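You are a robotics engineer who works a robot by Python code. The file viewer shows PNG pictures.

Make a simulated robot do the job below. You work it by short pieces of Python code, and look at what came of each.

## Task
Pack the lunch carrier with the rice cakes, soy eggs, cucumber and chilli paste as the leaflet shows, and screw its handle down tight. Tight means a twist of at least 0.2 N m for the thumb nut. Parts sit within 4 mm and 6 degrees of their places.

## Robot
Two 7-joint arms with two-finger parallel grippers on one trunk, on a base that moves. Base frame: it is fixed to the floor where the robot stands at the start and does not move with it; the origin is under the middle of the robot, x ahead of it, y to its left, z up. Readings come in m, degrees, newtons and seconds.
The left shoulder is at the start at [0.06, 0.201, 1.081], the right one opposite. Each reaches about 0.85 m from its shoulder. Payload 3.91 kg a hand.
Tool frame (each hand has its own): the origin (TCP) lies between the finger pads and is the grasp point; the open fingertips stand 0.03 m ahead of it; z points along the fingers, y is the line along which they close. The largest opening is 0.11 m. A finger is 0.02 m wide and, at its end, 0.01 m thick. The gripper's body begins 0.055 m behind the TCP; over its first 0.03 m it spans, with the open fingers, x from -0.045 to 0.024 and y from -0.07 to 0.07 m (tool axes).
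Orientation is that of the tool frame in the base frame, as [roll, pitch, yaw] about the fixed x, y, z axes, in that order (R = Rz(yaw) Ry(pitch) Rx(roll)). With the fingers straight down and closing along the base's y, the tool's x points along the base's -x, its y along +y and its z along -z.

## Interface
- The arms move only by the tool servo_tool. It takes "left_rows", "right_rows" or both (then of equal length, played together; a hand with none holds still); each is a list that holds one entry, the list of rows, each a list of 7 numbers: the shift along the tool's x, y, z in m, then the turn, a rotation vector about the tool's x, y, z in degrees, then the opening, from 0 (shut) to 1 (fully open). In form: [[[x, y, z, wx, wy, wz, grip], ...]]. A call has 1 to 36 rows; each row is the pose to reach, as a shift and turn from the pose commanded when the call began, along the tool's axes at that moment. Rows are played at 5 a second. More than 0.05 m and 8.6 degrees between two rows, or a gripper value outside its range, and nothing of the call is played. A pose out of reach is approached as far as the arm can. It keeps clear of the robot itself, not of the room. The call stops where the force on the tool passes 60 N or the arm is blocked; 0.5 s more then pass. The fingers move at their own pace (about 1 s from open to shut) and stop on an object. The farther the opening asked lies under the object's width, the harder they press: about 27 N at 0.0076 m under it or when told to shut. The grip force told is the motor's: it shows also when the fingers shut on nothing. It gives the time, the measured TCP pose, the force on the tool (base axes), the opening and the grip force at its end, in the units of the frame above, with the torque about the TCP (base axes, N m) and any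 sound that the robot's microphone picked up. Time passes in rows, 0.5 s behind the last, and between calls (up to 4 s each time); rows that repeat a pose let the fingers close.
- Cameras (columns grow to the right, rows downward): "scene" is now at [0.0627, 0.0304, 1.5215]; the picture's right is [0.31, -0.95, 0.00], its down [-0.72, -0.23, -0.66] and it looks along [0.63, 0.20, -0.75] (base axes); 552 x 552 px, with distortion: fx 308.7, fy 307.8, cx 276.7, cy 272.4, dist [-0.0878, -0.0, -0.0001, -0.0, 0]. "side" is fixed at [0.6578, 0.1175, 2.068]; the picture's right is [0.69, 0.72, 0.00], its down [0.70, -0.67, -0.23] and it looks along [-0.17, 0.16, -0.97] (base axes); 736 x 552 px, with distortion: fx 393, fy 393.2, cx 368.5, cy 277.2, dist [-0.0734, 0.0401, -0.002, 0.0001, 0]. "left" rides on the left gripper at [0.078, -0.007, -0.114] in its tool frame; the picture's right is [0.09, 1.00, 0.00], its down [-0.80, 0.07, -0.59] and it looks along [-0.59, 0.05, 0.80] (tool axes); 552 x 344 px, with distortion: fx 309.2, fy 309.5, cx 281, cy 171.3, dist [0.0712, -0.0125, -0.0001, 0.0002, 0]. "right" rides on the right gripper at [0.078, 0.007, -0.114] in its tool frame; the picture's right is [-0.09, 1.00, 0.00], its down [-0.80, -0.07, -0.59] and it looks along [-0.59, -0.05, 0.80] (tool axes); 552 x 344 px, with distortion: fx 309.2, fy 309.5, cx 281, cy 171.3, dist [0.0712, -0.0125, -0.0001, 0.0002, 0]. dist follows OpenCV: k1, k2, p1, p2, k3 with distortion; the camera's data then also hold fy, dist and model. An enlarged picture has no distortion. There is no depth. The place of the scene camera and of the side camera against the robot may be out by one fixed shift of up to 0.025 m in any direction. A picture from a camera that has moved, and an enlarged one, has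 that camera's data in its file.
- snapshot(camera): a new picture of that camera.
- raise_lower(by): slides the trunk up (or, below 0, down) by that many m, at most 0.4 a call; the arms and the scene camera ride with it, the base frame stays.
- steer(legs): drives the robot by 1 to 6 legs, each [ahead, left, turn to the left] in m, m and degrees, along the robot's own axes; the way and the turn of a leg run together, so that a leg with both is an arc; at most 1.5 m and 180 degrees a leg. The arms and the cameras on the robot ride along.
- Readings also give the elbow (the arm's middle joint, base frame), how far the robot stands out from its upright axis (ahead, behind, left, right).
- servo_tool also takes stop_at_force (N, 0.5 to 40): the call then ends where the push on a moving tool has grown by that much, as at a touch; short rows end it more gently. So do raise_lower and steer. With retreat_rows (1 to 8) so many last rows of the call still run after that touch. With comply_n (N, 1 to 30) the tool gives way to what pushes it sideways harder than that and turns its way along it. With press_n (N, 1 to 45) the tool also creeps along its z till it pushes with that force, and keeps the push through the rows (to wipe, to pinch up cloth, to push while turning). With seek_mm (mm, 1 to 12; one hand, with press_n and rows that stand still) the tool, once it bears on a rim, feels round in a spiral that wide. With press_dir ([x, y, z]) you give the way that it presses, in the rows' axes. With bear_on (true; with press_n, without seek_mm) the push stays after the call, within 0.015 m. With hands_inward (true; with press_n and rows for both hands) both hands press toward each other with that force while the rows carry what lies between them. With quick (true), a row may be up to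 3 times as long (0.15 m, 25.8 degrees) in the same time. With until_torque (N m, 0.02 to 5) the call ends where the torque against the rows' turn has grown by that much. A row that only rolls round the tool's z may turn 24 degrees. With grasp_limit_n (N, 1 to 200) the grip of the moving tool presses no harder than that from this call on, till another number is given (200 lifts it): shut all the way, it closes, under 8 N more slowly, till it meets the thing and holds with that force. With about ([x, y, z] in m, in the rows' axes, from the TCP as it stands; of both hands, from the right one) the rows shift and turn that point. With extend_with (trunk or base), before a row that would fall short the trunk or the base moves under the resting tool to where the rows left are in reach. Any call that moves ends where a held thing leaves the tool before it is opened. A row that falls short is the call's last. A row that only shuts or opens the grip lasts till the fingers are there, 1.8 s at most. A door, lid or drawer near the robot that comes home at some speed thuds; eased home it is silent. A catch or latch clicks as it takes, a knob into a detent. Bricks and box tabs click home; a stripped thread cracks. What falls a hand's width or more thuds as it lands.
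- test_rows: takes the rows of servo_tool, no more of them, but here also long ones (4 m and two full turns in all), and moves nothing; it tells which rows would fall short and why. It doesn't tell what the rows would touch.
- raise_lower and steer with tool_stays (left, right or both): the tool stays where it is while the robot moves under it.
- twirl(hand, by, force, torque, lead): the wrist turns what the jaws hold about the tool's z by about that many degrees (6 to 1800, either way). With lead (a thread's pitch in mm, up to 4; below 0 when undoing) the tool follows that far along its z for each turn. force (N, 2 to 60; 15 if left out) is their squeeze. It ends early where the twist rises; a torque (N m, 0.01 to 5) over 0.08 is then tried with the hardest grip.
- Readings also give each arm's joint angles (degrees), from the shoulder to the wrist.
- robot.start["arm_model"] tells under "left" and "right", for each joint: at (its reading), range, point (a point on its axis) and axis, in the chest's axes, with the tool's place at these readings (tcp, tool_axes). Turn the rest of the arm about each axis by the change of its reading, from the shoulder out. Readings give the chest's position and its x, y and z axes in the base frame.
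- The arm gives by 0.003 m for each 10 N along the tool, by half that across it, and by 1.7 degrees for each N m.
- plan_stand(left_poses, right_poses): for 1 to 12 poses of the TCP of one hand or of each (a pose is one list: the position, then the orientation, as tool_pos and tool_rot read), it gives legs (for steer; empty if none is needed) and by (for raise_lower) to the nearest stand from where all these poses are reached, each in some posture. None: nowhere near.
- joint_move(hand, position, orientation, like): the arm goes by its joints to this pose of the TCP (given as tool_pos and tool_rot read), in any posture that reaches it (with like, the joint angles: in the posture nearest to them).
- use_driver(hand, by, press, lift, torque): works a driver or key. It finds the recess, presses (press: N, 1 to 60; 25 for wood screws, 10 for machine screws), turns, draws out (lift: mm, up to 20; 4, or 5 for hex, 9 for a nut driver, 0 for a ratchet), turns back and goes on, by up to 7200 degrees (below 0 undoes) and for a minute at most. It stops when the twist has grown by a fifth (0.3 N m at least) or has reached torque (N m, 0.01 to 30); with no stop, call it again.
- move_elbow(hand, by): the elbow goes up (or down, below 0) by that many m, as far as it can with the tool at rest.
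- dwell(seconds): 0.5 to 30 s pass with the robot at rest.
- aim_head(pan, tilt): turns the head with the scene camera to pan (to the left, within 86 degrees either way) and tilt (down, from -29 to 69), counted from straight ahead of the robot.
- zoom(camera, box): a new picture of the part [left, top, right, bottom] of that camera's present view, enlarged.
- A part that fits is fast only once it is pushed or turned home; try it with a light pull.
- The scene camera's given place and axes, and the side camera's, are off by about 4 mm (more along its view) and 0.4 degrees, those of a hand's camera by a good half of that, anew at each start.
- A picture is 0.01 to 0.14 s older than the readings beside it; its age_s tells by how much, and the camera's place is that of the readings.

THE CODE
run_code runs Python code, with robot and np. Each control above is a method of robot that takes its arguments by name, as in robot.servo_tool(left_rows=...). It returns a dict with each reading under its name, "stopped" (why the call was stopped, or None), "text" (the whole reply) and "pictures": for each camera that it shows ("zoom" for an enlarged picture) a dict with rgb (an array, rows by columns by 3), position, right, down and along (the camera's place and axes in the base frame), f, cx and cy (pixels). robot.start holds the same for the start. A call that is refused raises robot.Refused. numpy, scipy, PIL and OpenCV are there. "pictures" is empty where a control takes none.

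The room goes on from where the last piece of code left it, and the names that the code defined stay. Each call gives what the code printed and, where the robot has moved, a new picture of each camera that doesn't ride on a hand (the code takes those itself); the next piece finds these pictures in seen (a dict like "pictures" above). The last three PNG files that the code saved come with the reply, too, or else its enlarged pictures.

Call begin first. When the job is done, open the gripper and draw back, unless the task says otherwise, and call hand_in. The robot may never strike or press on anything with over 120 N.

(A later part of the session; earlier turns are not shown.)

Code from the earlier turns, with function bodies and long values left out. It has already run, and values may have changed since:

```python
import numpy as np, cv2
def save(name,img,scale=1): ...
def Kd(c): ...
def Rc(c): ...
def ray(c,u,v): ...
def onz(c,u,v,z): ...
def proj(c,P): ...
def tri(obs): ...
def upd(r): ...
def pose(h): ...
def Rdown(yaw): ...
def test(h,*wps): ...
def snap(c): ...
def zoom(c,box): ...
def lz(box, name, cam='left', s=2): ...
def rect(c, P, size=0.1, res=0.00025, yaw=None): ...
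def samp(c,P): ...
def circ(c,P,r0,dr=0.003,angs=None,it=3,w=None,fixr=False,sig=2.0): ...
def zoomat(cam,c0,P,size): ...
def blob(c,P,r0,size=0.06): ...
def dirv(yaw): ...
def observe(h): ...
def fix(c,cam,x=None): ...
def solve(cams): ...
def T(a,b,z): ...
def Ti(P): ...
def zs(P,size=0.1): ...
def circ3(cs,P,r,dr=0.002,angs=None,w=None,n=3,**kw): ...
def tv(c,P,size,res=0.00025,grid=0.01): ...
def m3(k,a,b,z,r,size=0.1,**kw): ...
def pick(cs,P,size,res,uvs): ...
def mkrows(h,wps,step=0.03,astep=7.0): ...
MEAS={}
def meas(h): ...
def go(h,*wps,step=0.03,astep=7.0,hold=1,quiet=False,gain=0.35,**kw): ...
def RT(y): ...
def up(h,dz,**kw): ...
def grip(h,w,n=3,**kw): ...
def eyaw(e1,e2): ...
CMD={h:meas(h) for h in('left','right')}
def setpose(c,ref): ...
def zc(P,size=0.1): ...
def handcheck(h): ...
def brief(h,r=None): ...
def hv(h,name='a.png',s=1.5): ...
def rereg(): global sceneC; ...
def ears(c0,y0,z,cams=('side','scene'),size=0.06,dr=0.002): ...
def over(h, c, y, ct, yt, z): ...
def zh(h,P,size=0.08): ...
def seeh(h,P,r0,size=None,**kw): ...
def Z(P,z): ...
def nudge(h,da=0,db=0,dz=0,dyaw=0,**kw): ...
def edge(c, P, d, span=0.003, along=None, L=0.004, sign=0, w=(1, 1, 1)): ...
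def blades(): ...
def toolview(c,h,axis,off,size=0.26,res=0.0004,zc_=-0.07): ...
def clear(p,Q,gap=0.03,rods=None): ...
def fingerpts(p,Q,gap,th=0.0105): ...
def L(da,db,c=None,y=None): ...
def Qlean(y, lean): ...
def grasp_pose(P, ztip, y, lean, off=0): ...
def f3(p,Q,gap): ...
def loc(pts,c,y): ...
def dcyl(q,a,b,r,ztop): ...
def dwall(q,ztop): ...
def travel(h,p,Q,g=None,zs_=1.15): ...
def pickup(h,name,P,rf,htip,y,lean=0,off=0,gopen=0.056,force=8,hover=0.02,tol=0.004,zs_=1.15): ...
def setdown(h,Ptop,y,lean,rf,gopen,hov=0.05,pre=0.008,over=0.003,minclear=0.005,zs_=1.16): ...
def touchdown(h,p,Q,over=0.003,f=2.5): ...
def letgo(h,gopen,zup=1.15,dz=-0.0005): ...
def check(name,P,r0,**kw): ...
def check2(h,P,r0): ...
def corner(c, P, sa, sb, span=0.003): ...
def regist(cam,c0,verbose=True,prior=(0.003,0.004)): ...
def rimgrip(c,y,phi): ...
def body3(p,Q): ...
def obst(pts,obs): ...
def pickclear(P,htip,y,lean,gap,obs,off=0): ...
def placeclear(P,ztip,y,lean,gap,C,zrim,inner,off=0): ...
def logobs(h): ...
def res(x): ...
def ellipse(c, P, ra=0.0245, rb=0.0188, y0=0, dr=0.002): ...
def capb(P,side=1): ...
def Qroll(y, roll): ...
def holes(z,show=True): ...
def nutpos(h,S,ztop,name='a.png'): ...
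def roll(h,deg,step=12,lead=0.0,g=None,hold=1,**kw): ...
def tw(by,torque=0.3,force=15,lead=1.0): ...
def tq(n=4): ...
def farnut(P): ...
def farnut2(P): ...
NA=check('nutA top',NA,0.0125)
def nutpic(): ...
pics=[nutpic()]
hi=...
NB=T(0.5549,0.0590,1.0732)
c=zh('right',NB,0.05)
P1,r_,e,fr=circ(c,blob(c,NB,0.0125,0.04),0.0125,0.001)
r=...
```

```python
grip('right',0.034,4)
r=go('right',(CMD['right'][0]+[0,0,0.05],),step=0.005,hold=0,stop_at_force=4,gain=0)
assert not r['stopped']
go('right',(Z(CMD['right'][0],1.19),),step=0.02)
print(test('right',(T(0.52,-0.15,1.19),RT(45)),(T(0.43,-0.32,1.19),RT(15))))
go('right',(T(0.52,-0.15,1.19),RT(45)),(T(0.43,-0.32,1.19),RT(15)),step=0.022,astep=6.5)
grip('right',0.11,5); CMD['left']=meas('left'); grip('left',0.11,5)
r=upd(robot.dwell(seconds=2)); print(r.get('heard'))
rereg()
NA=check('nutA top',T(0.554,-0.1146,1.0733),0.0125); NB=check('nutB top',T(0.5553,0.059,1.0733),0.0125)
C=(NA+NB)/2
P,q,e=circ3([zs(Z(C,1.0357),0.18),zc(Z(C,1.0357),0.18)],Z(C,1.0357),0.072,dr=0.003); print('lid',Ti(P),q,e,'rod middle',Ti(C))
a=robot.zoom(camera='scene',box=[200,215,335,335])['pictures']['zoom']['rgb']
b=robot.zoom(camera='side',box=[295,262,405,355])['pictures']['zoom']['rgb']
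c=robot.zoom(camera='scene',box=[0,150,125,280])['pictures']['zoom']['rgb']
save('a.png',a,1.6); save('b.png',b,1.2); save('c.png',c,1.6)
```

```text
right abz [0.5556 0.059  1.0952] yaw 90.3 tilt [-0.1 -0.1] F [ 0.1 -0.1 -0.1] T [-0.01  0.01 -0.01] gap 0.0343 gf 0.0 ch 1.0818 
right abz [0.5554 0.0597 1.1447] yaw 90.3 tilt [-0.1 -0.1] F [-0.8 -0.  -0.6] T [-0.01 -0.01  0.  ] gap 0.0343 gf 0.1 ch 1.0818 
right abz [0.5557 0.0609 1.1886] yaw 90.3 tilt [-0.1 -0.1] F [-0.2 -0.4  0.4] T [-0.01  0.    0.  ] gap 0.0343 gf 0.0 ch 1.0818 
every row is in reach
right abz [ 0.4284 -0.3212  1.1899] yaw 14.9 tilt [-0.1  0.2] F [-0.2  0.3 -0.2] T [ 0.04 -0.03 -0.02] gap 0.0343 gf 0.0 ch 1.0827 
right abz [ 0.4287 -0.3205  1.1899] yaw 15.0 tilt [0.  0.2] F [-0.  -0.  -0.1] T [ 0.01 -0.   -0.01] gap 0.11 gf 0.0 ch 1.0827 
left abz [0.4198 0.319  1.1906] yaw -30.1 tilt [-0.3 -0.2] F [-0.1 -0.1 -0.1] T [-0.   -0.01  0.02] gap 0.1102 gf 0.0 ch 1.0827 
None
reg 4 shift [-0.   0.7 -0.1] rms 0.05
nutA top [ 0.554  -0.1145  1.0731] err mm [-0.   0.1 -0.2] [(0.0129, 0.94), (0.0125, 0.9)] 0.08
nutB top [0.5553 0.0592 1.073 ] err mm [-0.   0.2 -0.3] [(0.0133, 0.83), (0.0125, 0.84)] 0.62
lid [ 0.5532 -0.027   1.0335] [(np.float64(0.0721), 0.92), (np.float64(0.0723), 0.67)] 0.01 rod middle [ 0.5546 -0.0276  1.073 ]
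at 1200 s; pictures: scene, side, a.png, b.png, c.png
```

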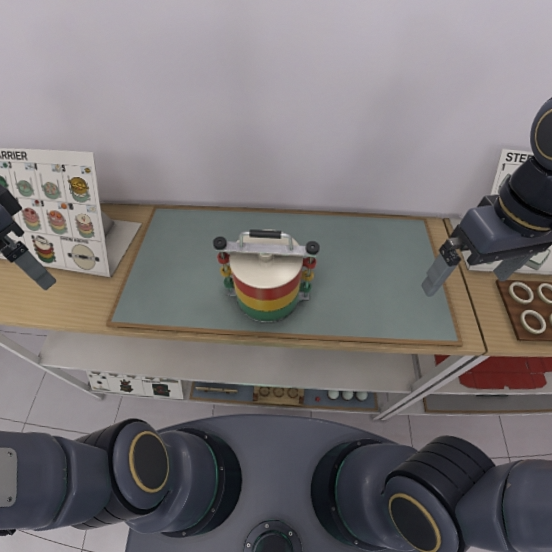

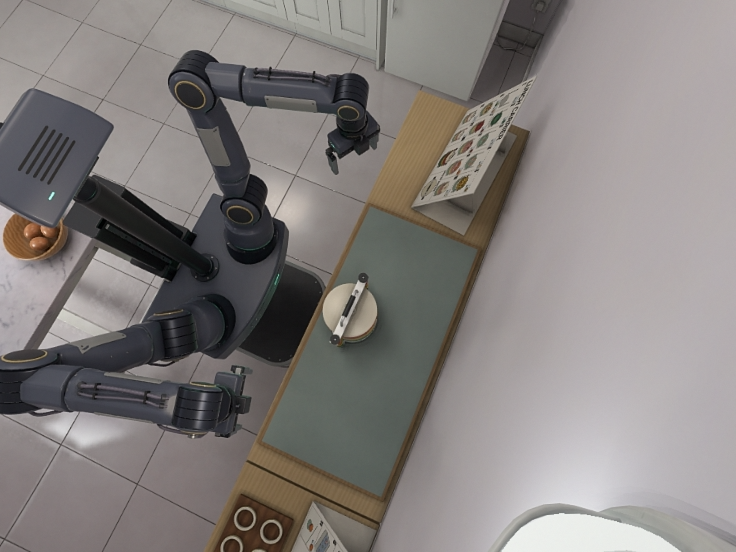

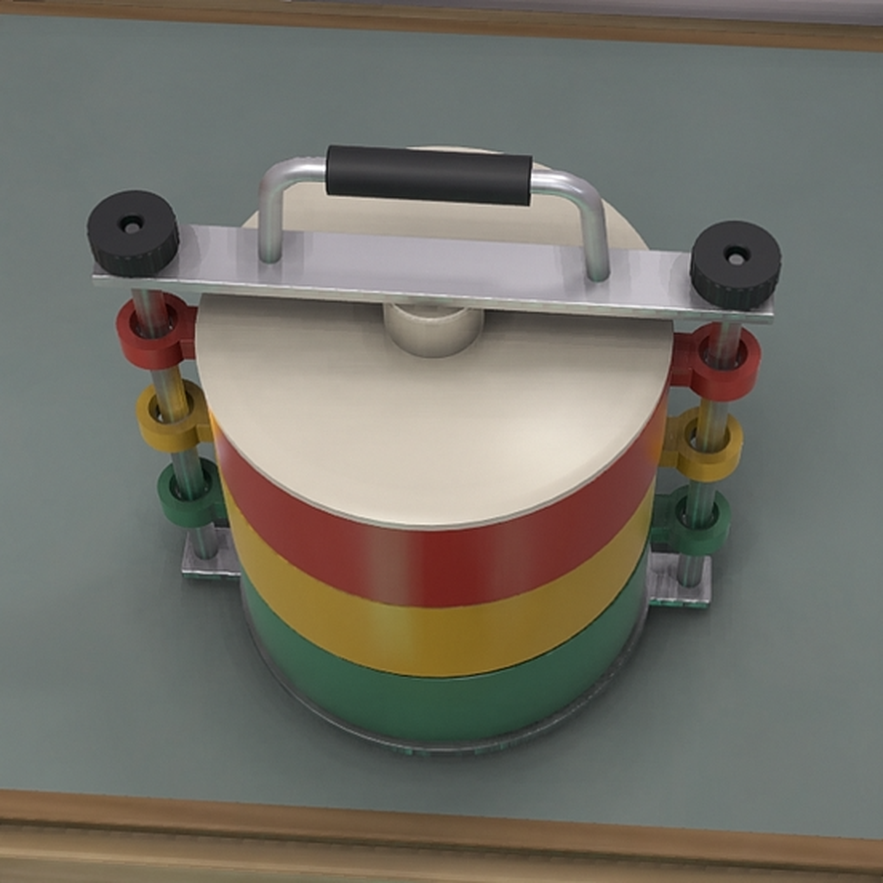

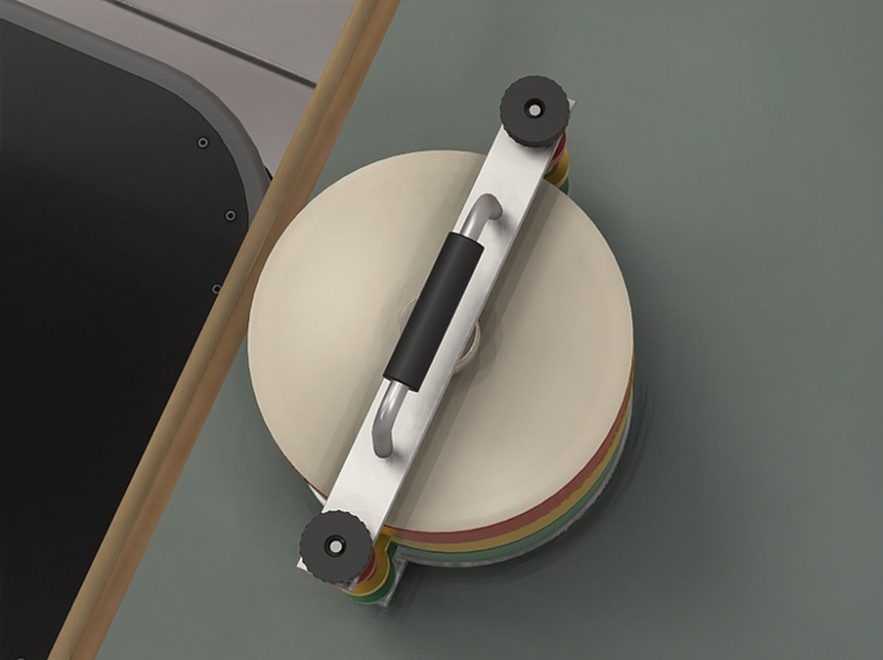

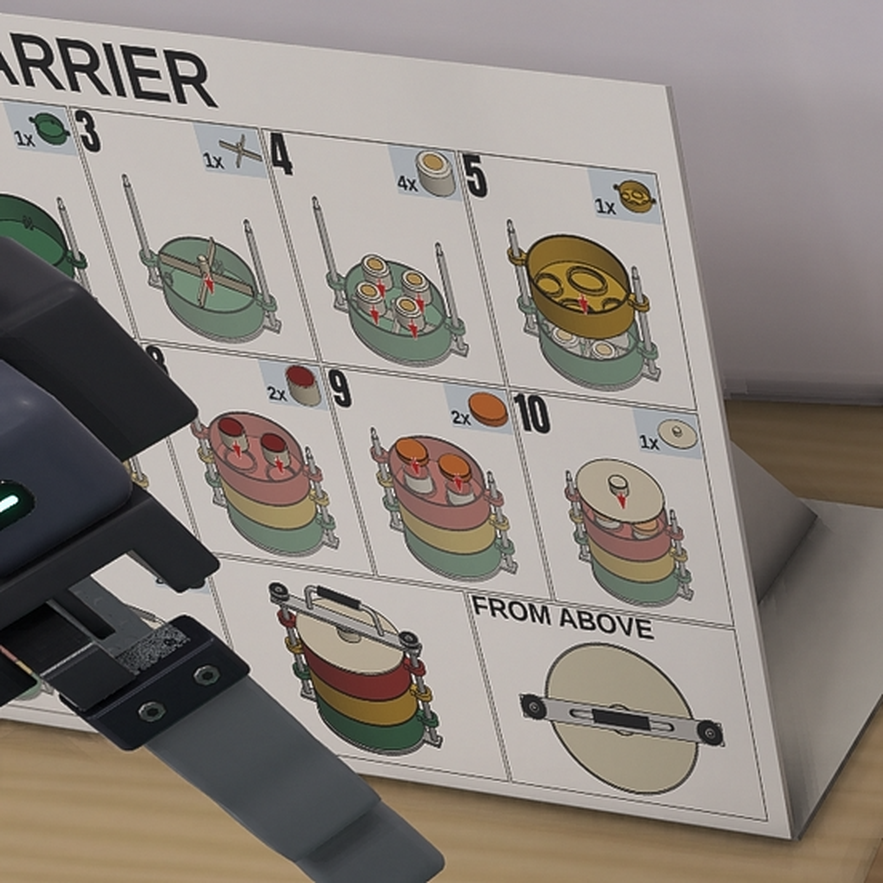

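Request:
hand_in()

```text
Handed in.
```

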